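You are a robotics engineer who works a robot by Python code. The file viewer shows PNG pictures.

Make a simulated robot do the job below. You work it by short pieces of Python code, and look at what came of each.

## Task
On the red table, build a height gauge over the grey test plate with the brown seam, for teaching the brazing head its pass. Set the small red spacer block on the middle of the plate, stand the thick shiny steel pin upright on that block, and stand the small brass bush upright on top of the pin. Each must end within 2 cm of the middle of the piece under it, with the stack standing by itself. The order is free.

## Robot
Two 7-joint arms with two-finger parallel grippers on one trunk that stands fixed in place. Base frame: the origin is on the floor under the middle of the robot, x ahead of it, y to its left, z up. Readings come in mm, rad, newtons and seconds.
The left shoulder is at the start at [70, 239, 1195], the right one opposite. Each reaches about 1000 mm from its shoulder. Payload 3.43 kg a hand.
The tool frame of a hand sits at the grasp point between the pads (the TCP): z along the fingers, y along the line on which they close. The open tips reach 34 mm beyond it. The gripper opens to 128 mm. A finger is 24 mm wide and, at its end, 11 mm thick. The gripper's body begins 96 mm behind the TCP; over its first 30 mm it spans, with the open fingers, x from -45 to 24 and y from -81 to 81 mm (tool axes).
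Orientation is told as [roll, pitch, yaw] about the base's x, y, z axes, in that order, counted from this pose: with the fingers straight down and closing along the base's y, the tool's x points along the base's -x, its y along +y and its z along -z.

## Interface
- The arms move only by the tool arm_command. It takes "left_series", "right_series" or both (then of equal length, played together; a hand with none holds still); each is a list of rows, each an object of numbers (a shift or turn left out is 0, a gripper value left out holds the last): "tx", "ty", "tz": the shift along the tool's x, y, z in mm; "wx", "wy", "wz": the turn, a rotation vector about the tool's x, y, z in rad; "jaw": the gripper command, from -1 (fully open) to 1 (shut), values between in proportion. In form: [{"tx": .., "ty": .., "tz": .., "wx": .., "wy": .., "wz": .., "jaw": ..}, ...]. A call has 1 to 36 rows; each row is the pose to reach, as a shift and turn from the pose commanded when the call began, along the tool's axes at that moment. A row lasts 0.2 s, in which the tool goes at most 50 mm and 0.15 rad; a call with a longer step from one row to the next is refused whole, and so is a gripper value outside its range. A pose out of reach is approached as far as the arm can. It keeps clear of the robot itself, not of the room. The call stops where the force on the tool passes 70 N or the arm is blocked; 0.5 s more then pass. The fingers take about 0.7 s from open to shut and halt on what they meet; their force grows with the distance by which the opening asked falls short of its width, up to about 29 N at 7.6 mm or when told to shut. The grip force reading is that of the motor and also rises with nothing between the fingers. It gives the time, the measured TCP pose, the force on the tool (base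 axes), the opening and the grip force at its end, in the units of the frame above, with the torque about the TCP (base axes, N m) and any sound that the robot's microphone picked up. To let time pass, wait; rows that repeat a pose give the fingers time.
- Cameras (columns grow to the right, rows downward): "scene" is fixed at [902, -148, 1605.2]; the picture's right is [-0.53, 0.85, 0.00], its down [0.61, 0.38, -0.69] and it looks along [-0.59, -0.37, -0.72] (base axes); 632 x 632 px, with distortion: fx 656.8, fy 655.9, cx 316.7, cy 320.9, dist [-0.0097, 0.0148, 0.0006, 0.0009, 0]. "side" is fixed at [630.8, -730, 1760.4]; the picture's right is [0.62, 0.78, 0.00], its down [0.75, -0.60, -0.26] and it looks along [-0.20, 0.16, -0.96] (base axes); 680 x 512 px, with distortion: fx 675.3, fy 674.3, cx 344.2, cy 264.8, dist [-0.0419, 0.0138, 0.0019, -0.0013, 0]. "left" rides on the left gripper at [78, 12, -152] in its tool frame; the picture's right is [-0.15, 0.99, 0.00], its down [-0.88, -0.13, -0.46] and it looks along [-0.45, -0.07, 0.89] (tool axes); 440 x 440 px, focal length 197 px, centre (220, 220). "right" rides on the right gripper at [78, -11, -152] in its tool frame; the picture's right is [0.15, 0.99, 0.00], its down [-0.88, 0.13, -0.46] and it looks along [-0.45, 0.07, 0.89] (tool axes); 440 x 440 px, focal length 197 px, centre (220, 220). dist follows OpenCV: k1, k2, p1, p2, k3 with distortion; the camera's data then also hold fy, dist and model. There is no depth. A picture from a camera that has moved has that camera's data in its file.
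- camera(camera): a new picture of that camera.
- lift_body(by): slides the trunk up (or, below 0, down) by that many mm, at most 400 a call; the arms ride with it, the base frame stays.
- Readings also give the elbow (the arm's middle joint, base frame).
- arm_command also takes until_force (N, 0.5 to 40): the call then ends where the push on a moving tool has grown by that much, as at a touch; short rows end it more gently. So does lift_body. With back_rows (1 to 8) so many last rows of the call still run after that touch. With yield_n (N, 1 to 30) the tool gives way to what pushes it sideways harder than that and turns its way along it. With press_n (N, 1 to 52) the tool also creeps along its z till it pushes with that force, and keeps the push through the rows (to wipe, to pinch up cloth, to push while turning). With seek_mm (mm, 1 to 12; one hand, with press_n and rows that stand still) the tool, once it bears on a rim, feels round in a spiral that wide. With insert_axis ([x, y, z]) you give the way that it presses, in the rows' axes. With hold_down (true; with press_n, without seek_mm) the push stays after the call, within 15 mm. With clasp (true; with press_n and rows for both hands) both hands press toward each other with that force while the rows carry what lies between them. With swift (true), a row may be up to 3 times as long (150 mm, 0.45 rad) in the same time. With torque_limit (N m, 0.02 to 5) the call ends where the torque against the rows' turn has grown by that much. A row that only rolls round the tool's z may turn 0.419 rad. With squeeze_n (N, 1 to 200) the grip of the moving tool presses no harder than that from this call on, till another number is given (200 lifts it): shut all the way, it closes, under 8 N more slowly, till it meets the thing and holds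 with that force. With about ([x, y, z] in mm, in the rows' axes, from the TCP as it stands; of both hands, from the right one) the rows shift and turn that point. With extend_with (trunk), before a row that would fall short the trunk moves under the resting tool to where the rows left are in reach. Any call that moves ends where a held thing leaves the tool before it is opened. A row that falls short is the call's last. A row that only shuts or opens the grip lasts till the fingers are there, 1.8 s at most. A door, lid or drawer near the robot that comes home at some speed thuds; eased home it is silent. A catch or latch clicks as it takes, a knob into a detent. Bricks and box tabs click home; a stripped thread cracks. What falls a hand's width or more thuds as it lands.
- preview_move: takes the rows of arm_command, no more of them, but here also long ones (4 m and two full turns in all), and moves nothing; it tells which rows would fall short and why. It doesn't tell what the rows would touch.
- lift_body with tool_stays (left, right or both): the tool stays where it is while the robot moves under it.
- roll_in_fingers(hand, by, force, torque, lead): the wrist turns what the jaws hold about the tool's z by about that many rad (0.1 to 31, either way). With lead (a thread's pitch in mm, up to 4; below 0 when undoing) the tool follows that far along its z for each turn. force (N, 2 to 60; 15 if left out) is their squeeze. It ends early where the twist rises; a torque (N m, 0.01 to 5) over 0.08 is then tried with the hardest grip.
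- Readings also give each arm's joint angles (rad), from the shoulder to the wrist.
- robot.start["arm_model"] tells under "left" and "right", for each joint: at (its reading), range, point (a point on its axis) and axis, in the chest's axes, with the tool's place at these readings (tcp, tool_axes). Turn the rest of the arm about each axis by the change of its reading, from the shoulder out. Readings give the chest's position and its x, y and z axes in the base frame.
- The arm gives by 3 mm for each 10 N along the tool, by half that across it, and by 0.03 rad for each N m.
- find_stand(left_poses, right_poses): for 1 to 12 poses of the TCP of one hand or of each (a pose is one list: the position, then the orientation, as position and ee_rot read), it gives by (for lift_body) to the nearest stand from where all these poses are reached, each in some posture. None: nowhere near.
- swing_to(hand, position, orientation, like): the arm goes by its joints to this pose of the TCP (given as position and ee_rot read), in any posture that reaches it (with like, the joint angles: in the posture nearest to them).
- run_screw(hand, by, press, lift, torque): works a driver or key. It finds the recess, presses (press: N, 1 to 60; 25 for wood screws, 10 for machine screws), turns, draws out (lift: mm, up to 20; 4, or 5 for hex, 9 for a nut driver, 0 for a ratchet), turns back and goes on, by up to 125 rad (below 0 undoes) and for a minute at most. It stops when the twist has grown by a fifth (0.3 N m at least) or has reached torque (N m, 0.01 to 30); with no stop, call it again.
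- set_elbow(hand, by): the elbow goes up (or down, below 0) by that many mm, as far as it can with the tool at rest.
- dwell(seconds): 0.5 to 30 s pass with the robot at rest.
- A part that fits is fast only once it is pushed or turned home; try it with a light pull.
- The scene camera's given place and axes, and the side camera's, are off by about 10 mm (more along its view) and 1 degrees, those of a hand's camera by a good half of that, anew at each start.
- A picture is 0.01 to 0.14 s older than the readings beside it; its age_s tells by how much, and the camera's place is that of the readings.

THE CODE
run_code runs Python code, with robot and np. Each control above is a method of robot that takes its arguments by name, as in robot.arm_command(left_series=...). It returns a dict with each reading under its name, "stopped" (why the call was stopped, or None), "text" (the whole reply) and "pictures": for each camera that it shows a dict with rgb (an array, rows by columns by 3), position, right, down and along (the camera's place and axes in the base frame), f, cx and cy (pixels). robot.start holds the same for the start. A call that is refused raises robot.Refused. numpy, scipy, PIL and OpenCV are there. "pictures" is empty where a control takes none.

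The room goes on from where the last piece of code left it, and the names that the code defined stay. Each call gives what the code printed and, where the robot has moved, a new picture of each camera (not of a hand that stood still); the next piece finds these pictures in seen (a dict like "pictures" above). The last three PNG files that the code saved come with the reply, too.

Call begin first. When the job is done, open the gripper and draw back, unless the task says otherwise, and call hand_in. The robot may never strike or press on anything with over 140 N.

Request:
begin()

```text
The code runs in /workdir/runs/start0.
time_s: 0.0
left_position: [577.8, -111.8, 1120.5]
left_ee_rot: [0.002, 0.002, -0.001]
left_force: [0.2, -0.2, -0.1]
left_moment: [0.01, 0.01, -0.02]
left_width: 127.9
left_finger_force: 0.0
left_joint angles: [1.765, 0.005, -1.393, 1.381, 1.73, -1.78, 1.408]
left_elbow: [489.3, 207.0, 1282.7]
right_position: [347.3, -498.1, 1102.4]
right_ee_rot: [0.001, 0.002, -0.001]
right_force: [0.2, -0.6, -0.3]
right_moment: [0.01, 0.05, 0.01]
right_width: 128.2
right_finger_force: 0.1
right_joint angles: [0.454, 1.887, -0.22, 2.236, 1.948, -1.588, 0.564]
right_elbow: [42.9, -648.1, 1322.0]
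trunk travel left (down, up): [-675.0, 265.0]
chest position: [3.3, -2.9, 1192.7]
chest axes: [[1.0, -0.0004, -0.0031], [0.0004, 1.0, 0.0023], [0.0031, -0.0023, 1.0]]
at 0 s; pictures: scene, right, left, side
```

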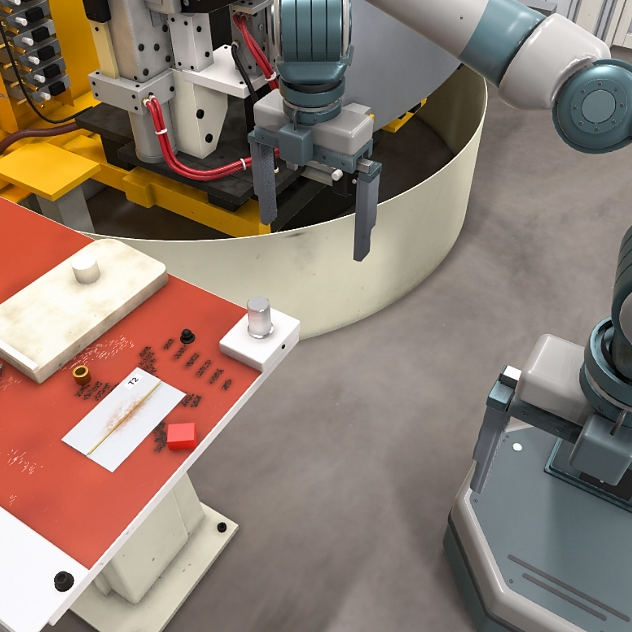

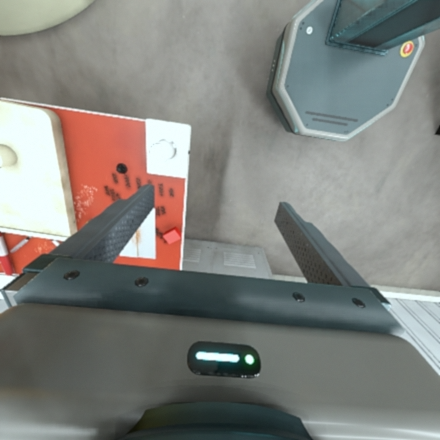

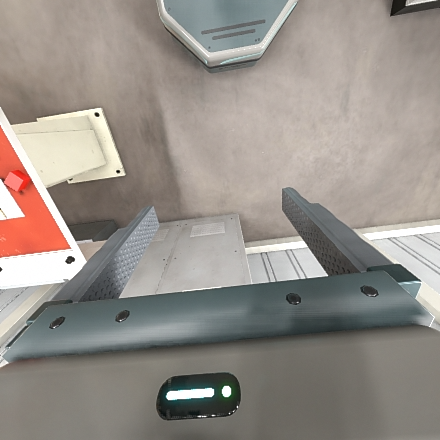

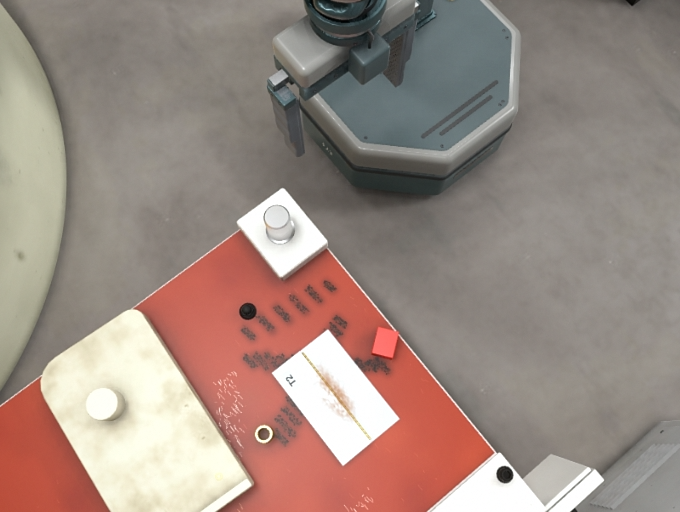

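```python
import numpy as np, cv2
from PIL import Image
S=robot.start
print(S.keys())
for k,v in S['pictures'].items():
    print(k,{a:(b if a!='rgb' else b.shape) for a,b in v.items()})
print(S['arm_model'])
def crop(pic,x0,y0,x1,y1,s,name):
    im=Image.fromarray(pic['rgb'][y0:y1,x0:x1]).resize((int((x1-x0)*s),int((y1-y0)*s)),Image.BICUBIC); im.save(name)
crop(S['pictures']['scene'],40,280,320,500,4,'a.png')
crop(S['pictures']['side'],210,170,430,480,4,'b.png')
```

```text
dict_keys(['stopped', 'text', 'time_s', 'left_position', 'left_ee_rot', 'left_force', 'left_moment', 'left_width', 'left_finger_force', 'left_joint angles', 'left_elbow', 'right_position', 'right_ee_rot', 'right_force', 'right_moment', 'right_width', 'right_finger_force', 'right_joint angles', 'right_elbow', 'trunk travel left (down, up)', 'chest position', 'chest axes', 'pictures', 'arm_model'])
scene {'position': array([ 902. , -148. , 1605.2]), 'right': array([-0.5283,  0.8491,  0.    ]), 'down': array([ 0.6131,  0.3815, -0.6918]), 'along': array([-0.5874, -0.3655, -0.7221]), 'f': 656.8, 'cx': 316.7, 'cy': 320.9, 'fy': 655.9, 'dist': array([-0.0097,  0.0148,  0.0006,  0.0009,  0.    ]), 'model': 'radial', 'age_s': 0.126, 'rgb': (632, 632, 3)}
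right {'position': array([ 269.5, -510.5, 1254.6]), 'right': array([-0.1471,  0.9891,  0.001 ]), 'down': array([0.8809, 0.1306, 0.455 ]), 'along': array([ 0.4499,  0.0678, -0.8905]), 'f': 196.6, 'cx': 220.0, 'cy': 220.0, 'age_s': 0.022, 'rgb': (440, 440, 3)}
left {'position': array([ 500.3, -101. , 1272.1]), 'right': array([ 0.1451,  0.9894, -0.    ]), 'down': array([ 0.8814, -0.1293,  0.4543]), 'along': array([ 0.4494, -0.0659, -0.8909]), 'f': 196.6, 'cx': 220.0, 'cy': 220.0, 'age_s': 0.043, 'rgb': (440, 440, 3)}
side {'position': array([ 630.8, -730. , 1760.4]), 'right': array([0.6235, 0.7818, 0.    ]), 'down': array([ 0.7545, -0.6017, -0.2621]), 'along': array([-0.2049,  0.1634, -0.965 ]), 'f': 675.3, 'cx': 344.2, 'cy': 264.8, 'fy': 674.3, 'dist': array([-0.0419,  0.0138,  0.0019, -0.0013,  0.    ]), 'model': 'radial', 'age_s': 0.118, 'rgb': (512, 680, 3)}
{'left': {'at': [1.76435, 0.00506, -1.39207, 1.38003, 1.72892, -1.77936, 1.40935], 'range': [[-1.15192, 2.96706], [-0.40143, 2.56563], [-2.56563, 2.56563], [0.03491, 2.51327], [-2.86234, 2.86234], [-2.00713, 2.00713], [-3.00197, 3.00197]], 'point': [[66.2, 166.1, 0.2], [66.2, 242.2, 0.0], [192.3, 242.9, 25.1], [485.4, 212.5, 89.5], [533.9, 114.8, 117.4], [569.8, -106.0, 165.8], [570.0, -106.2, 110.8]], 'axis': [[0.0, -1.0, 0.0023], [-0.1954, 0.0023, 0.9807], [-0.9807, -0.0055, -0.1953], [0.1931, -0.18, -0.9645], [-0.1566, 0.9648, -0.2114], [-0.9869, -0.1612, -0.0043], [-0.005, 0.0036, 1.0]], 'slides': [False, False, False, False, False, False, False], 'tcp': [570.9, -106.8, -70.2], 'tool_axes': [[-1.0, -0.0004, -0.005], [-0.0004, 1.0, -0.0036], [0.005, -0.0036, -1.0]]}, 'right': {'at': [0.45431, 1.88688, -0.21921, 2.23664, 1.94691, -1.5879, 0.56339], 'range': [[-1.15192, 2.96706], [-0.40143, 2.56563], [-2.56563, 2.56563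], [0.03491, 2.51327], [-2.86234, 2.86234], [-2.00713, 2.00713], [-3.00197, 3.00197]], 'point': [[66.2, -160.5, 0.9], [66.2, -236.6, 1.1], [48.6, -358.7, 37.2], [39.0, -645.7, 129.6], [146.0, -613.9, 143.8], [339.5, -491.7, 148.3], [339.8, -491.9, 93.3]], 'axis': [[0.0, -1.0, 0.0023], [-0.8972, -0.001, -0.4416], [-0.1372, -0.9498, 0.2811], [-0.2146, 0.3055, 0.9277], [0.8453, 0.534, 0.0196], [0.534, -0.8455, 0.006], [0.0053, -0.0037, -1.0]], 'slides': [False, False, False, False, False, False, False], 'tcp': [340.7, -492.6, -87.7], 'tool_axes': [[-1.0, 0.0, -0.0053], [0.0, 1.0, -0.0037], [0.0053, -0.0037, -1.0]]}}
at 0 s; pictures: a.png, b.png
```

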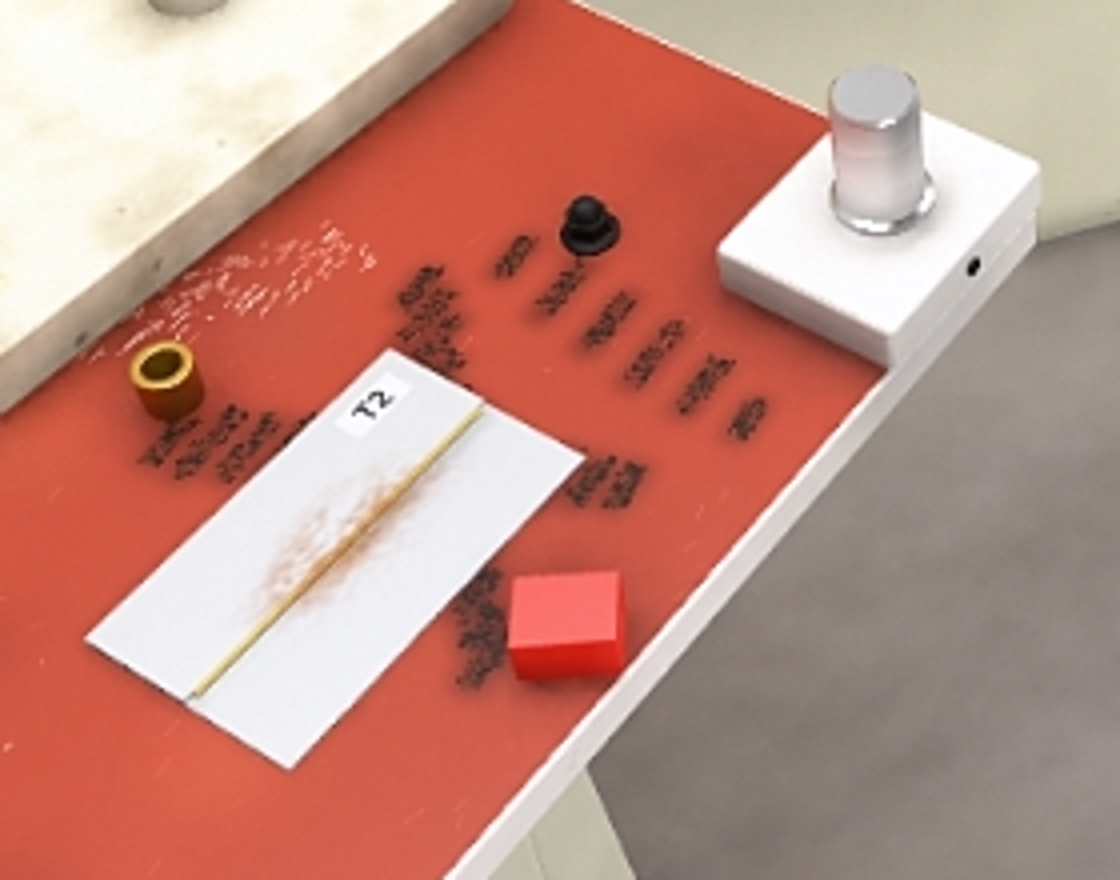

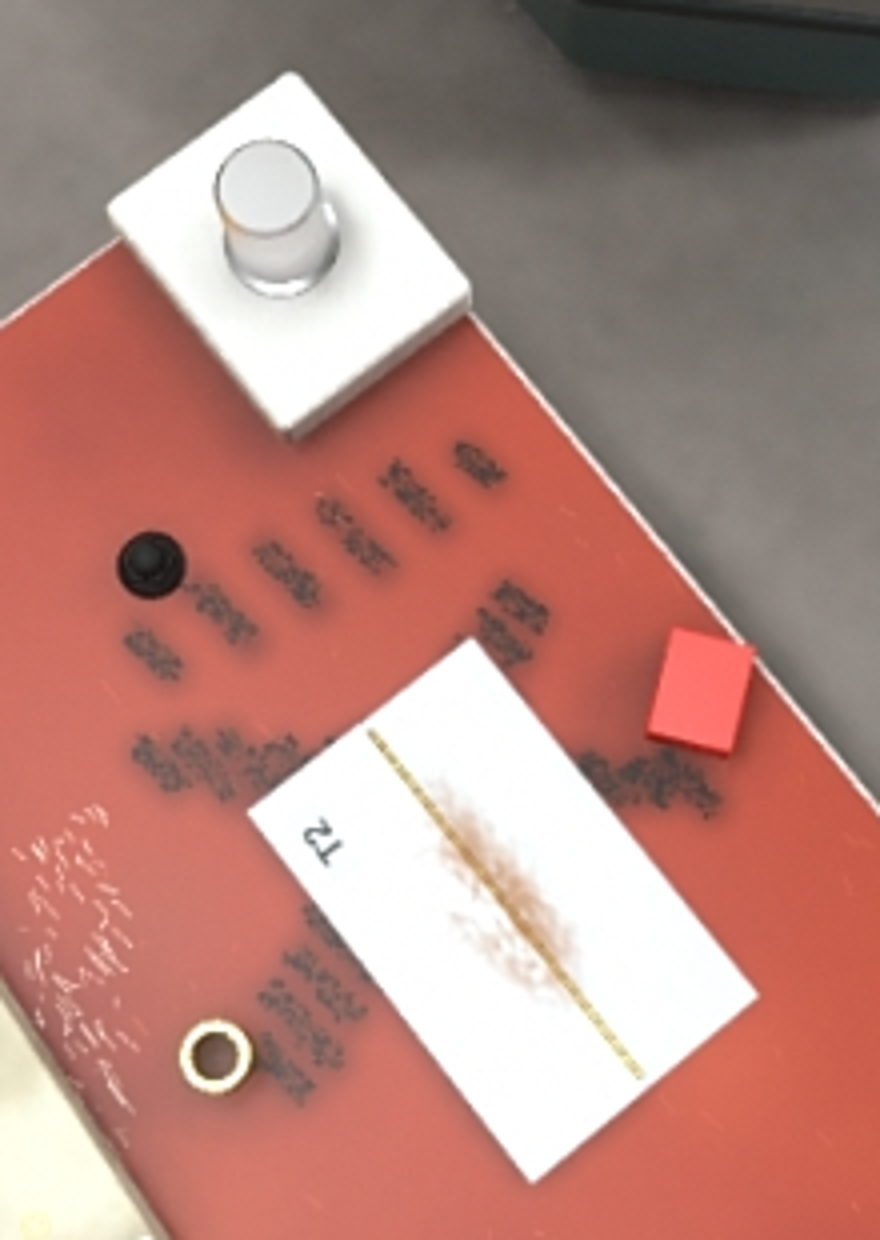

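```python
def ray(pic,u,v):
    K=np.array([[pic['f'],0,pic['cx']],[0,pic.get('fy',pic['f']),pic['cy']],[0,0,1.]])
    d=np.array(pic.get('dist',np.zeros(5)),float)
    p=cv2.undistortPoints(np.array([[[u,v]]],float),K,d)[0,0]
    r=p[0]*pic['right']+p[1]*pic['down']+pic['along']
    return np.array(pic['position'],float),r/np.linalg.norm(r)
def proj(pic,P):
    P=np.atleast_2d(np.array(P,float))
    K=np.array([[pic['f'],0,pic['cx']],[0,pic.get('fy',pic['f']),pic['cy']],[0,0,1.]])
    d=np.array(pic.get('dist',np.zeros(5)),float)
    R=np.array([pic['right'],pic['down'],pic['along']])
    q=(P-pic['position'])@R.T
    return cv2.projectPoints(q,np.zeros(3),np.zeros(3),K,d)[0][:,0]
def tri(obs):
    A=np.zeros((3,3));b=np.zeros(3);rs=[]
    for pic,u,v in obs:
        o,r=ray(pic,u,v);M=np.eye(3)-np.outer(r,r);A+=M;b+=M@o;rs.append((o,M))
    P=np.linalg.solve(A,b)
    return P.round(1),[round(float(np.linalg.norm(M@(P-o))),1) for o,M in rs]
def onz(pic,u,v,z):
    o,r=ray(pic,u,v);return o+r*(z-o[2])/r[2]
sc=S['pictures']['scene'];sd=S['pictures']['side']
A=lambda x,y:(sc,40+x/4-.5,280+y/4-.5)
B=lambda x,y:(sd,210+x/4-.5,170+y/4-.5)
pts={'pintop':[A(874,95),B(267,187)],'pinbase':[A(884,200),B(283,243)],'bushtop':[A(163,365),B(216,1056)],
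'pl1':[A(390,348),B(248,811)],'pl2':[A(586,457),B(472,636)],'pl3':[A(290,769),B(759,995)],'pl4':[A(85,638),B(533,1184)],
'r1':[A(513,576),B(673,628)],'r2':[A(621,572),B(755,646)],'r3':[A(620,641),B(731,753)],'r4':[A(509,646),B(646,735)],
'w1':[A(720,250),B(108,208)],'w2':[A(890,335),B(287,430)],'w3':[A(1040,163),B(470,287)],'knob':[A(586,208),B(149,555)]}
for k,o in pts.items(): print(k,tri(o))
```

```text
pintop (array([ 332. , -611.1,  884.2]), [0.6, 0.6])
pinbase (array([ 332.1, -611.2,  823.7]), [0.9, 0.9])
bushtop (array([ 546.5, -803.5,  815.9]), [1.5, 1.5])
pl1 (array([ 485.2, -745.4,  800.7]), [1.1, 1.1])
pl2 (array([ 485.2, -644.8,  799.3]), [0.9, 0.9])
pl3 (array([ 646.3, -644.8,  799.6]), [1.5, 1.5])
pl4 (array([ 646.6, -745.5,  801. ]), [1.7, 1.7])
r1 (array([ 547.3, -600.1,  844.4]), [14.8, 14.8])
r2 (array([ 550.2, -573.1,  850.7]), [7.2, 7.2])
r3 (array([ 559.8, -589.2,  798.1]), [19.3, 19.3])
r4 (array([ 555.6, -619.3,  785.5]), [4.4, 4.4])
w1 (array([ 315. , -667.8,  789.2]), [45.7, 45.7])
w2 (array([ 343.1, -632. ,  720.3]), [23.0, 23.0])
w3 (array([ 369.5, -553.2,  884.2]), [41.5, 41.5])
knob (array([ 392.9, -718.4,  814. ]), [0.5, 0.5])
at 0 s; pictures: none, as the robot has not moved
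```

```python
pts={'r1':[A(513,576),B(646,735)],'r2':[A(621,572),B(673,628)],'r3':[A(620,641),B(755,646)],'r4':[A(509,646),B(731,753)],
'w1':[A(720,250),B(287,430)],'w2':[A(890,335),B(470,287)],'w3':[A(1040,163),B(290,70)]}
for k,o in pts.items(): print(k,tri(o))
crop(S['pictures']['right'],90,100,210,280,6,'a.png')
for z in (1000,900,820):
  print(robot.find_stand(right_poses=[[332,-611,z,0,0,0],[566,-695,z,0,0,0],[546,-803,z,0,0,0],[550,-595,z,0,0,0]])['text'])
```

```text
r1 (array([ 552.6, -620.3,  819.8]), [2.1, 2.1])
r2 (array([ 529.5, -589. ,  818.3]), [1.6, 1.6])
r3 (array([ 552.6, -570.5,  818.3]), [1.5, 1.5])
r4 (array([ 576.2, -601.4,  820.5]), [1.8, 1.8])
w1 (array([ 388.3, -652.3,  822. ]), [1.3, 1.3])
w2 (array([ 387.9, -568.4,  822.3]), [0.3, 0.3])
w3 (array([ 280.2, -568.6,  823.5]), [0.3, 0.3])
by: None
by: None
by: None
at 0 s; pictures: scene, side, a.png
```

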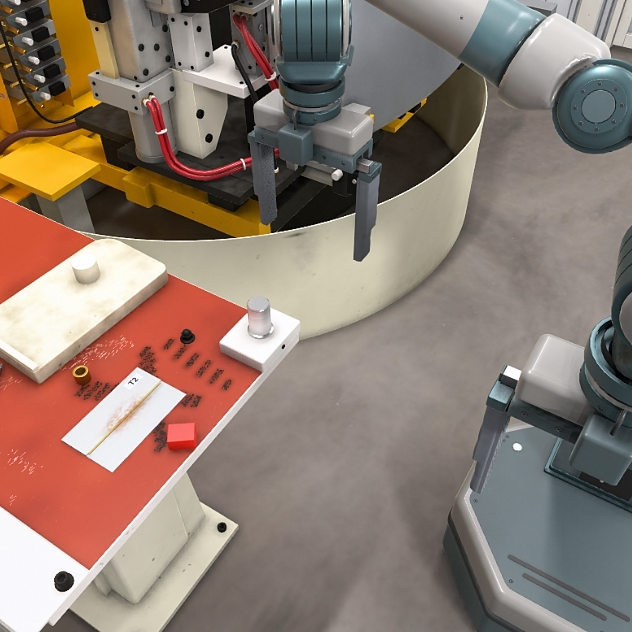

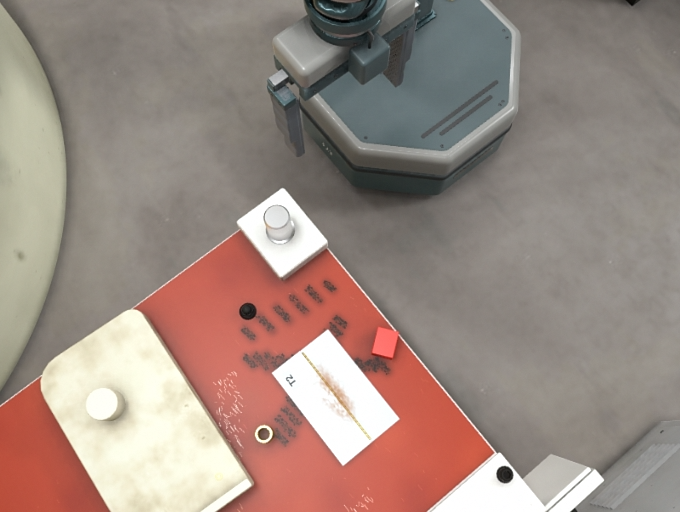

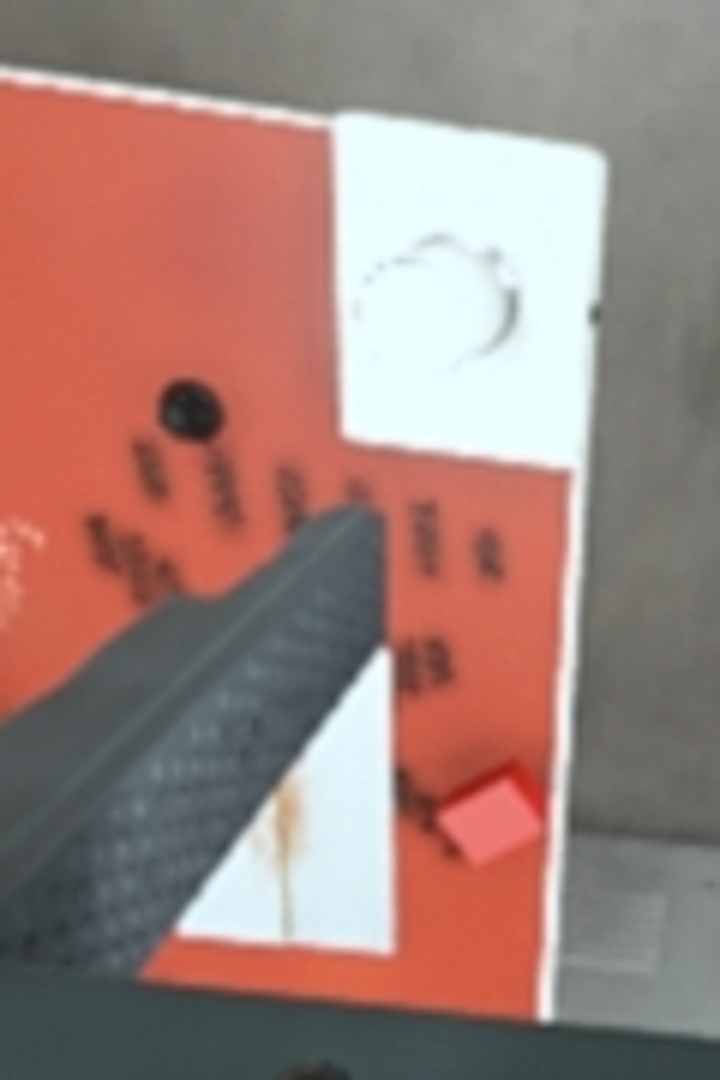

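```python
for nm,p in dict(pin=[332,-611,860],plate=[566,-695,830],plate2=[566,-695,920],bush=[546,-803,825],block=[552,-595,830]).items():
  for yaw in (-1.57,-0.8,0,0.8,1.57):
    print(nm,yaw,robot.find_stand(right_poses=[p+[0,0,yaw]])['text'])
```

```text
pin -1.57 by: 0.0
pin -0.8 by: 0.0
pin 0 by: 0.0
pin 0.8 by: 0.0
pin 1.57 by: 0.0
plate -1.57 by: -100.0
plate -0.8 by: -100.0
plate 0 by: -100.0
plate 0.8 by: -100.0
plate 1.57 by: -100.0
plate2 -1.57 by: 0.0
plate2 -0.8 by: 0.0
plate2 0 by: 0.0
plate2 0.8 by: 0.0
plate2 1.57 by: 0.0
bush -1.57 by: None
bush -0.8 by: None
bush 0 by: None
bush 0.8 by: None
bush 1.57 by: None
block -1.57 by: 0.0
block -0.8 by: 0.0
block 0 by: 0.0
block 0.8 by: 0.0
block 1.57 by: 0.0
at 0 s; pictures: scene, side
```

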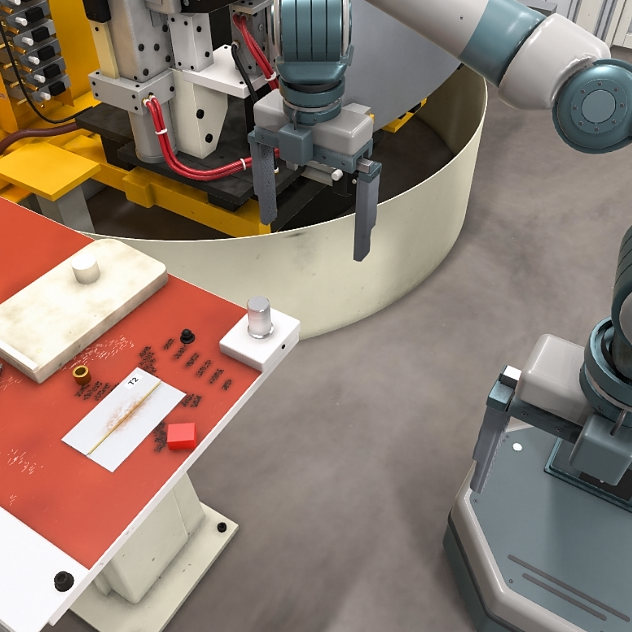

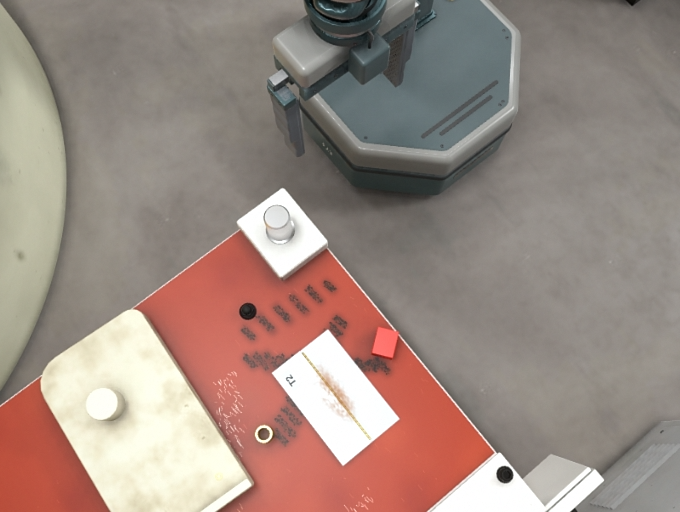

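```python
from scipy.spatial.transform import Rotation as Rot
R0=np.diag([-1.,1,-1])
def Rm(rpy): return Rot.from_euler('xyz',rpy).as_matrix()@R0
last=dict(S)
def upd(r):
    global last
    last={**last,**{k:v for k,v in r.items()}}
    return r
def pose(): return np.array(last['right_position'],float),Rm(last['right_ee_rot'])
def rows_to(P,rpy=None,step=30,astep=0.1,jaw=None,ease=True):
    p,R=pose()
    Rt=R if rpy is None else Rm(rpy)
    d=R.T@(np.array(P,float)-p); w=Rot.from_matrix(R.T@Rt).as_rotvec()
    k=1.5 if ease else 1
    n=int(max(1,np.ceil(k*np.linalg.norm(d)/step),np.ceil(k*np.linalg.norm(w)/astep)))
    n=min(n,36)
    rows=[]
    for i in range(1,n+1):
        s=i/n
        if ease: s=3*s*s-2*s**3
        r=dict(zip(['tx','ty','tz','wx','wy','wz'],[float(x) for x in np.r_[d*s,w*s]]))
        if jaw is not None: r['jaw']=float(jaw)
        rows.append(r)
    return rows
def show(r):
    print('t',r.get('time_s'),'stop',r['stopped'],'pos',r.get('right_position'),'rot',r.get('right_ee_rot'),'F',r.get('right_force'),'M',r.get('right_moment'),'w',r.get('right_width'),'gf',r.get('right_finger_force'))
    for l in r['text'].split('\n'):
        if 'sound' in l.lower() or 'heard' in l.lower(): print('   ',l)
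def go(P,rpy=None,step=30,astep=0.1,jaw=None,ease=True,**kw):
    r=upd(robot.arm_command(right_series=rows_to(P,rpy,step,astep,jaw,ease),**kw)); show(r); return r
def jawv(w): return 1-2*w/128
def grip(j,n=1,**kw):
    r=upd(robot.arm_command(right_series=[{'jaw':float(j)}]*n,**kw)); show(r); return r
def cam(c): return robot.camera(camera=c)['pictures'][c]
for pitch in (-0.1,-0.2,-0.3,-0.4,-0.5):
    print(pitch,robot.find_stand(right_poses=[[546,-803,825,0,pitch,-0.87],[546,-803,900,0,pitch,-0.87],[566,-695,910,0,pitch,-0.87]])['text'])
print(robot.preview_move(right_series=rows_to([470,-600,1000],[0,0,-0.935]))['text'])
```

```text
-0.1 by: -100.0
-0.2 by: -100.0
-0.3 by: -100.0
-0.4 by: -100.0
-0.5 by: -100.0
every row is in reach
at 0 s; pictures: scene, side
```

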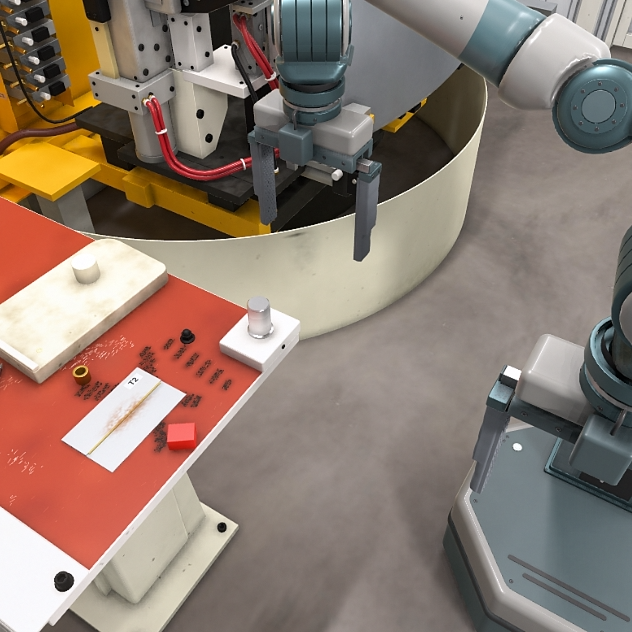

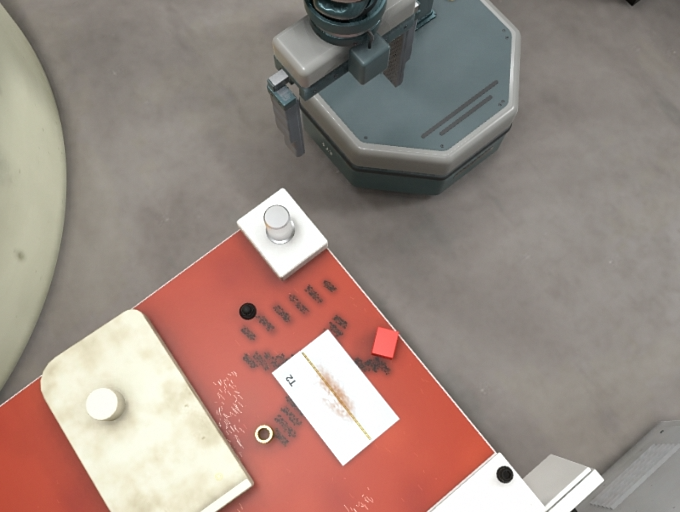

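```python
r=upd(robot.lift_body(by=-100)); print(r['text'])
r=go([450,-600,1000],[0,0,-0.935]); print(r['text'])
views=[]
views.append((dict(last),cam('right')))
```

```text
time_s: 2.0
left_position: [577.7, -112.3, 1020.2]
left_ee_rot: [0.002, 0.002, -0.001]
left_force: [-0.2, -0.2, 0.2]
left_moment: [0.01, 0.01, -0.06]
left_width: 127.9
left_finger_force: 0.0
left_joint angles: [1.763, 0.003, -1.391, 1.377, 1.728, -1.78, 1.407]
left_elbow: [490.7, 211.0, 1182.3]
right_position: [345.6, -498.6, 1002.6]
right_ee_rot: [0.001, 0.002, -0.001]
right_force: [0.3, 0.5, 0.2]
right_moment: [-0.03, -0.02, 0.02]
right_width: 128.2
right_finger_force: 0.0
right_joint angles: [0.452, 1.887, -0.218, 2.236, 1.948, -1.588, 0.564]
right_elbow: [42.5, -647.8, 1224.8]
trunk travel left (down, up): [-575.0, 365.0]
chest position: [3.6, -2.7, 1094.3]
chest axes: [[1.0, 0.0, -0.0031], [0.0, 1.0, 0.0023], [0.0031, -0.0023, 1.0]]
t 6.4 stop None pos [451.6, -598.9, 1001.4] rot [-0.002, 0.003, -0.933] F [-0.1, -0.1, -0.1] M [-0.03, 0.02, 0.04] w 128.2 gf 0.0
time_s: 6.4
left_position: [578.6, -112.3, 1019.0]
left_ee_rot: [0.002, 0.002, -0.001]
left_force: [-0.4, 0.2, 0.4]
left_moment: [-0.01, 0.0, -0.01]
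left_width: 127.9
left_finger_force: 0.0
left_joint angles: [1.763, 0.003, -1.391, 1.379, 1.728, -1.78, 1.408]
left_elbow: [490.7, 211.0, 1182.3]
right_position: [451.6, -598.9, 1001.4]
right_ee_rot: [-0.002, 0.003, -0.933]
right_force: [-0.1, -0.1, -0.1]
right_moment: [-0.03, 0.02, 0.04]
right_width: 128.2
right_finger_force: 0.0
right_joint angles: [-0.058, 1.977, 0.035, 1.775, 1.962, -1.464, 1.136]
right_elbow: [114.9, -633.3, 1263.3]
right joints allow a turn about the tool's z of: [2.443, -4.189]
trunk travel left (down, up): [-575.0, 365.0]
chest position: [4.1, -2.9, 1094.2]
chest axes: [[1.0, 0.0, -0.0035], [0.0, 1.0, 0.0025], [0.0035, -0.0025, 1.0]]
at 6 s; pictures: scene, right, left, side
```

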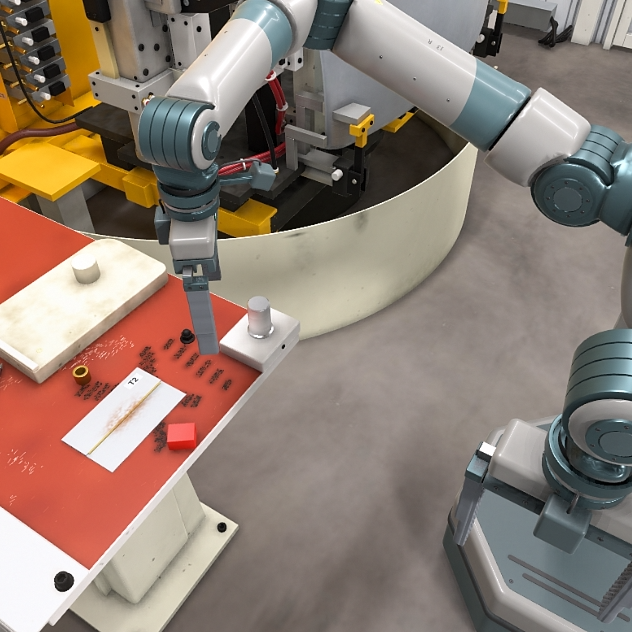

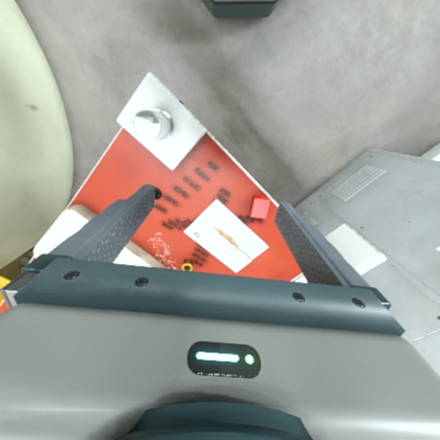

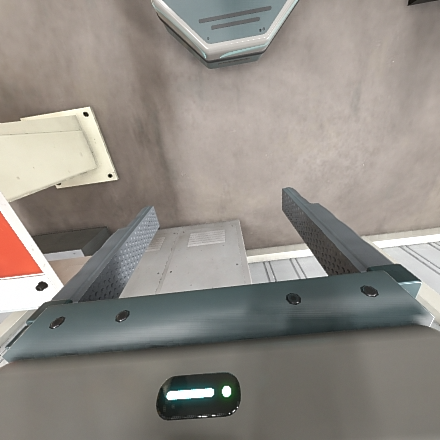

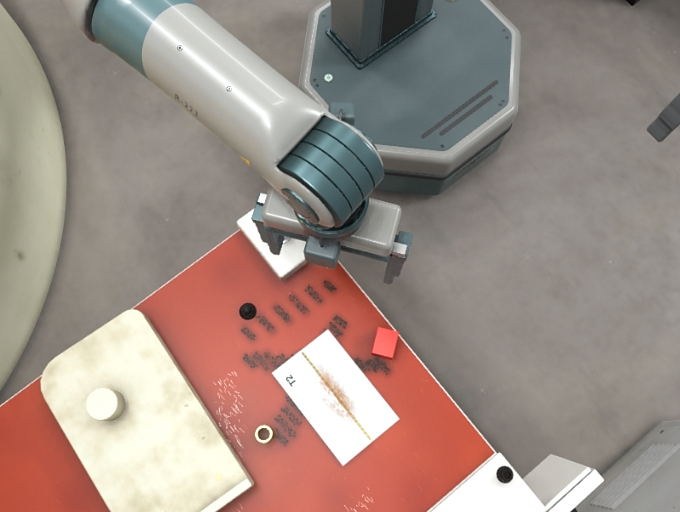

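```python
r=go([552,-595,960],[0,0,-0.935])
views.append((dict(last),cam('right')))
r=go([552,-595,890],[0,0,-0.935])
views.append((dict(last),cam('right')))
plate=np.array([[485.2,-745.4,800.3],[485.2,-644.8,800.3],[646.4,-644.8,800.3],[646.4,-745.4,800.3]])
blk=np.array([[552.6,-620.3,819.5],[529.5,-589,819.5],[552.6,-570.5,819.5],[576.2,-601.4,819.5]])
def overlay(pic,polys,x0,y0,x1,y1,s,name):
    im=np.array(Image.fromarray(pic['rgb'][y0:y1,x0:x1]).resize((int((x1-x0)*s),int((y1-y0)*s)),Image.BICUBIC))
    for P in polys:
        q=(proj(pic,P)-[x0,y0]+.5)*s
        for a in q: cv2.drawMarker(im,(int(a[0]),int(a[1])),(0,0,255),cv2.MARKER_CROSS,9,1)
    Image.fromarray(im).save(name)
for i,n in zip((0,1,2),'abc'):
    overlay(views[i][1],[plate,blk,[[546.5,-803.5,816],[332,-611,884]]],100,80,320,280,5,n+'.png')
```

```text
t 8.2 stop None pos [552.6, -594.7, 959.5] rot [0.003, -0.002, -0.935] F [-0.3, -0.3, 0.7] M [0.01, -0.01, 0.03] w 128.2 gf 0.0
t 9.5 stop None pos [551.6, -597.2, 889.8] rot [0.003, -0.004, -0.935] F [-0.4, 0.1, -1.1] M [0.02, 0.03, -0.01] w 128.2 gf 0.0
at 9 s; pictures: scene, right, side, a.png, b.png, c.png
```

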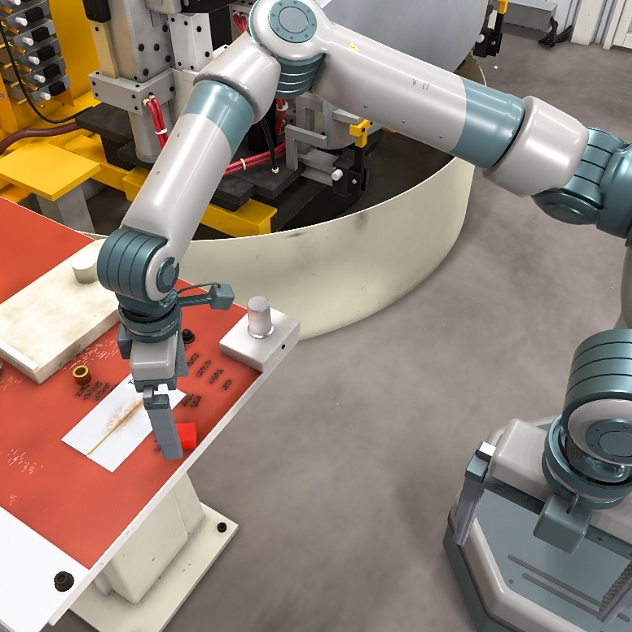

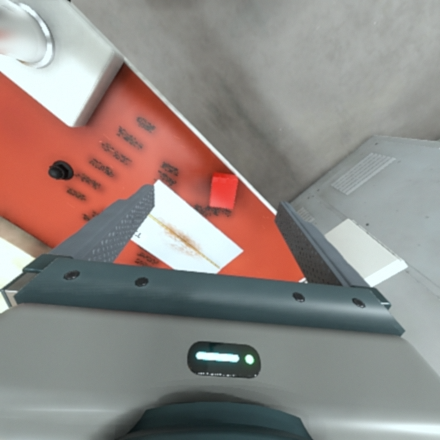

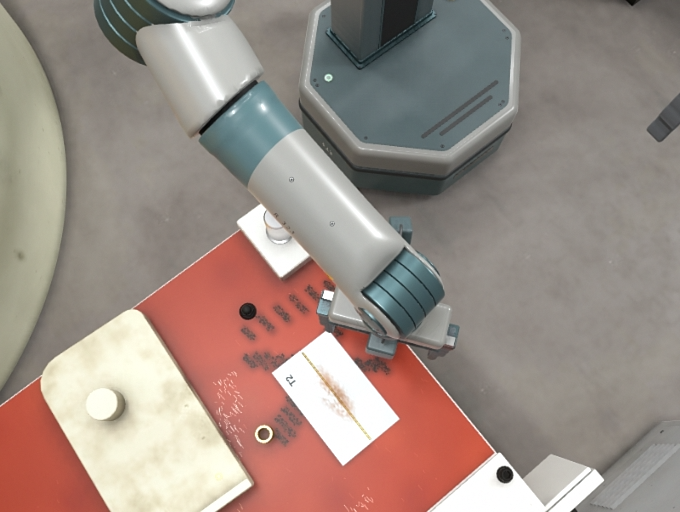

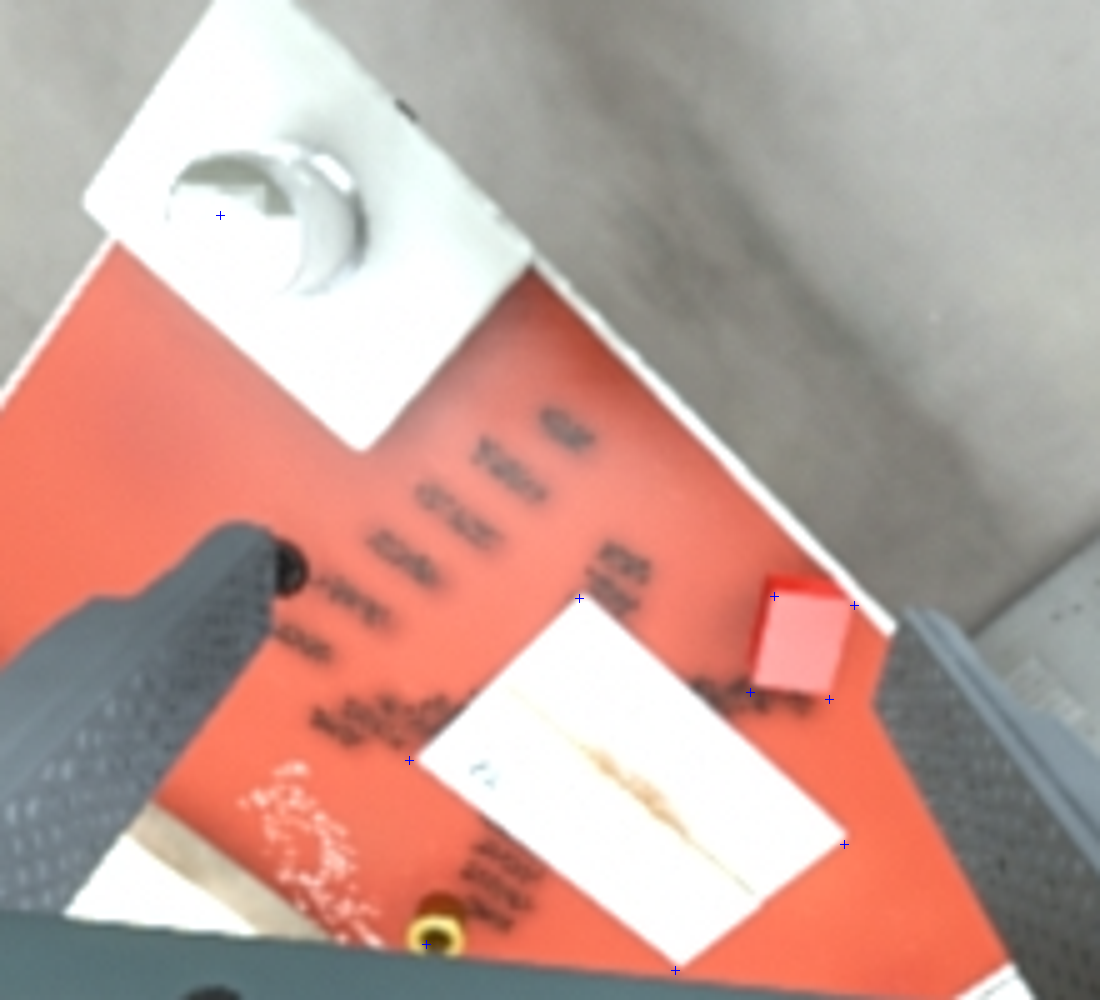

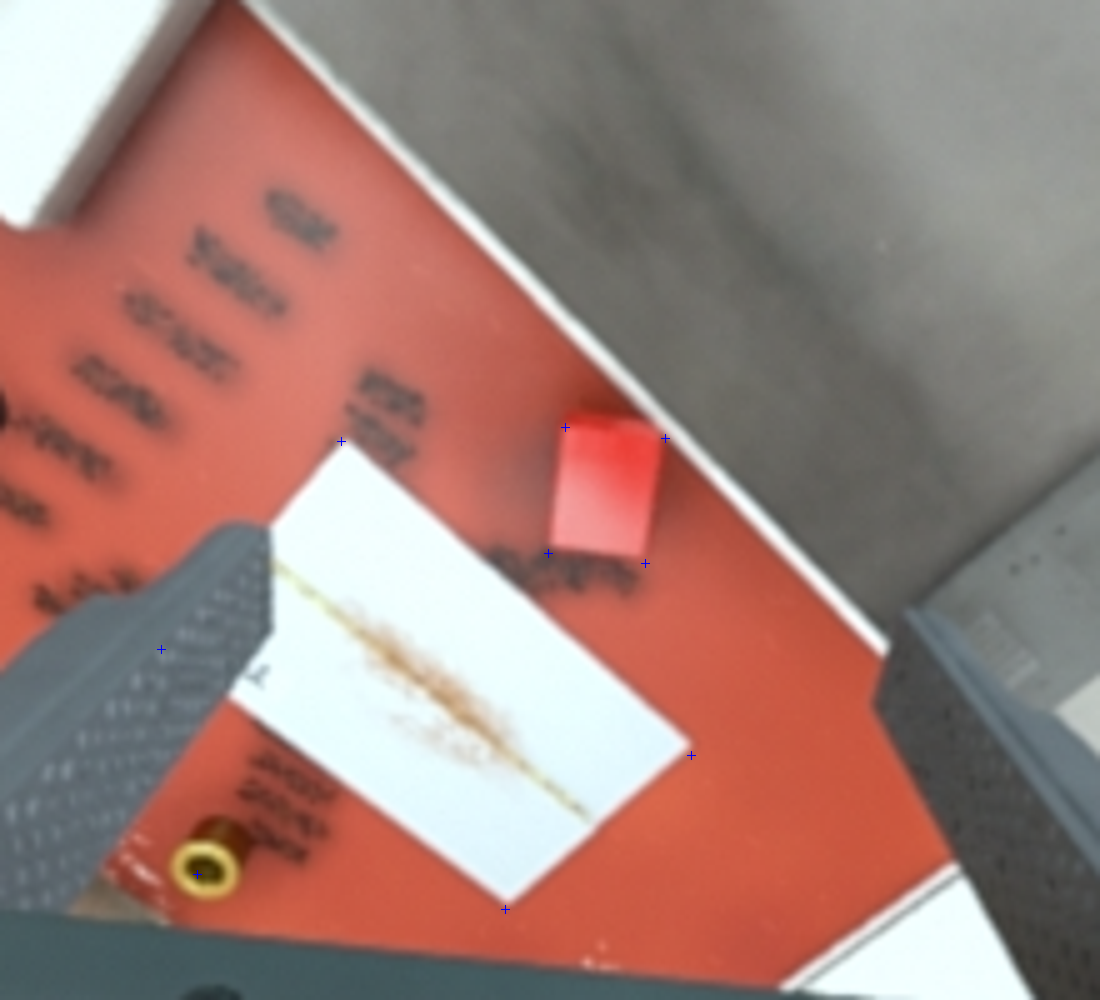

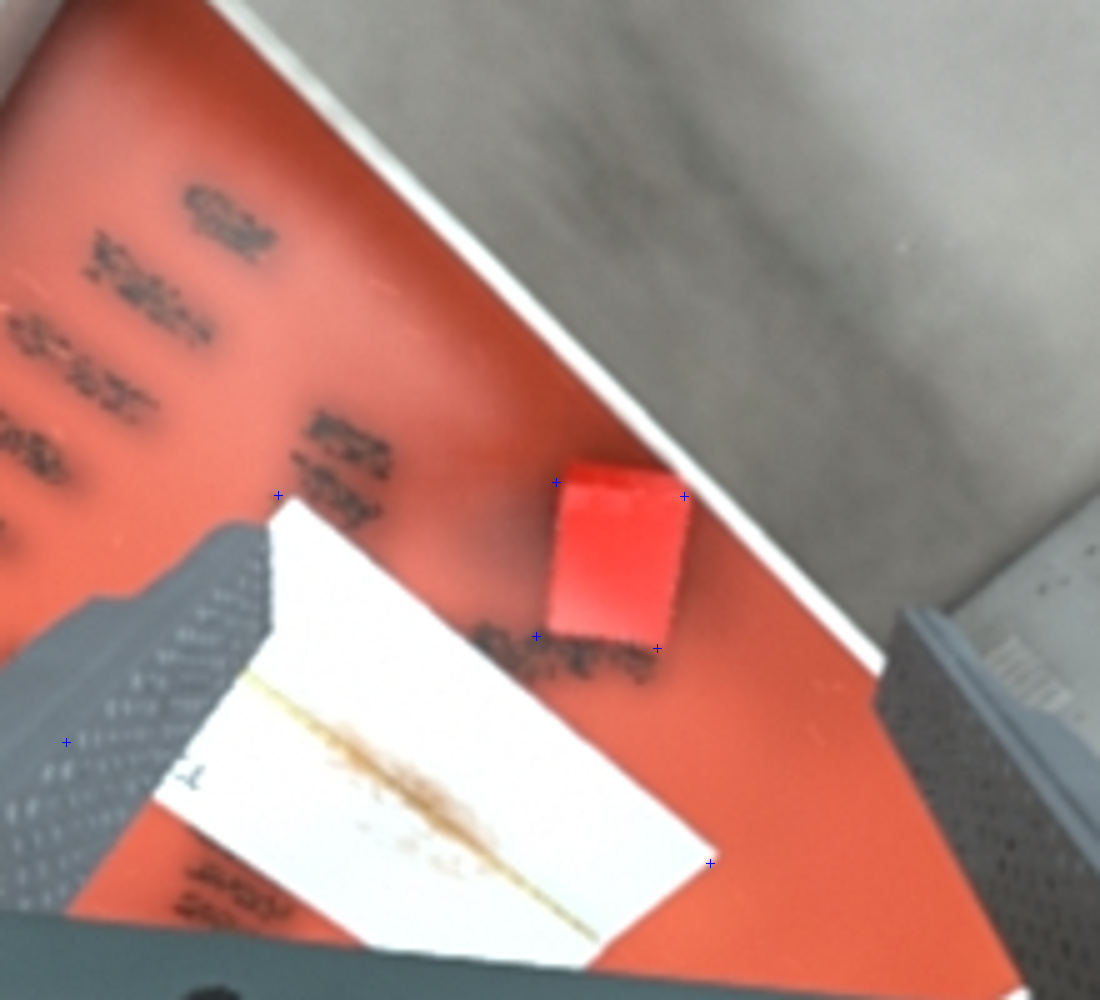

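```python
st,pic=views[2]
p=np.array(st['right_position']);R=Rm(st['right_ee_rot'])
tips=[p+R@np.array([sx*12,sy*64,34]) for sx in(-1,1) for sy in (-1,1)]
overlay(pic,[tips],130,160,320,250,6,'a.png')
go([552,-640,950],[0,0,-0.935])
r=go([540,-690,930],[0,0,0.3]); views.append((dict(last),cam('right')))
r=go([540,-690,930],[0,0,-2.0]); views.append((dict(last),cam('right')))
for i,n in zip((3,4),'bc'):
    overlay(views[i][1],[plate,blk,[[546.5,-803.5,816],[332,-611,884]]],100,80,320,280,5,n+'.png')
```

```text
t 10.8 stop None pos [550.9, -637.6, 950.2] rot [-0.004, 0.002, -0.933] F [0.2, 0.4, -0.2] M [0.0, -0.02, -0.01] w 128.2 gf 0.0
t 15.0 stop None pos [539.0, -689.5, 930.3] rot [-0.001, -0.003, 0.297] F [0.4, -0.1, -0.5] M [0.01, -0.02, 0.0] w 128.2 gf 0.0
t 22.4 stop None pos [540.3, -691.2, 929.6] rot [-0.004, -0.001, -2.001] F [0.0, 0.2, 0.7] M [-0.01, 0.0, 0.02] w 128.2 gf 0.1
at 22 s; pictures: scene, right, side, a.png, b.png, c.png
```

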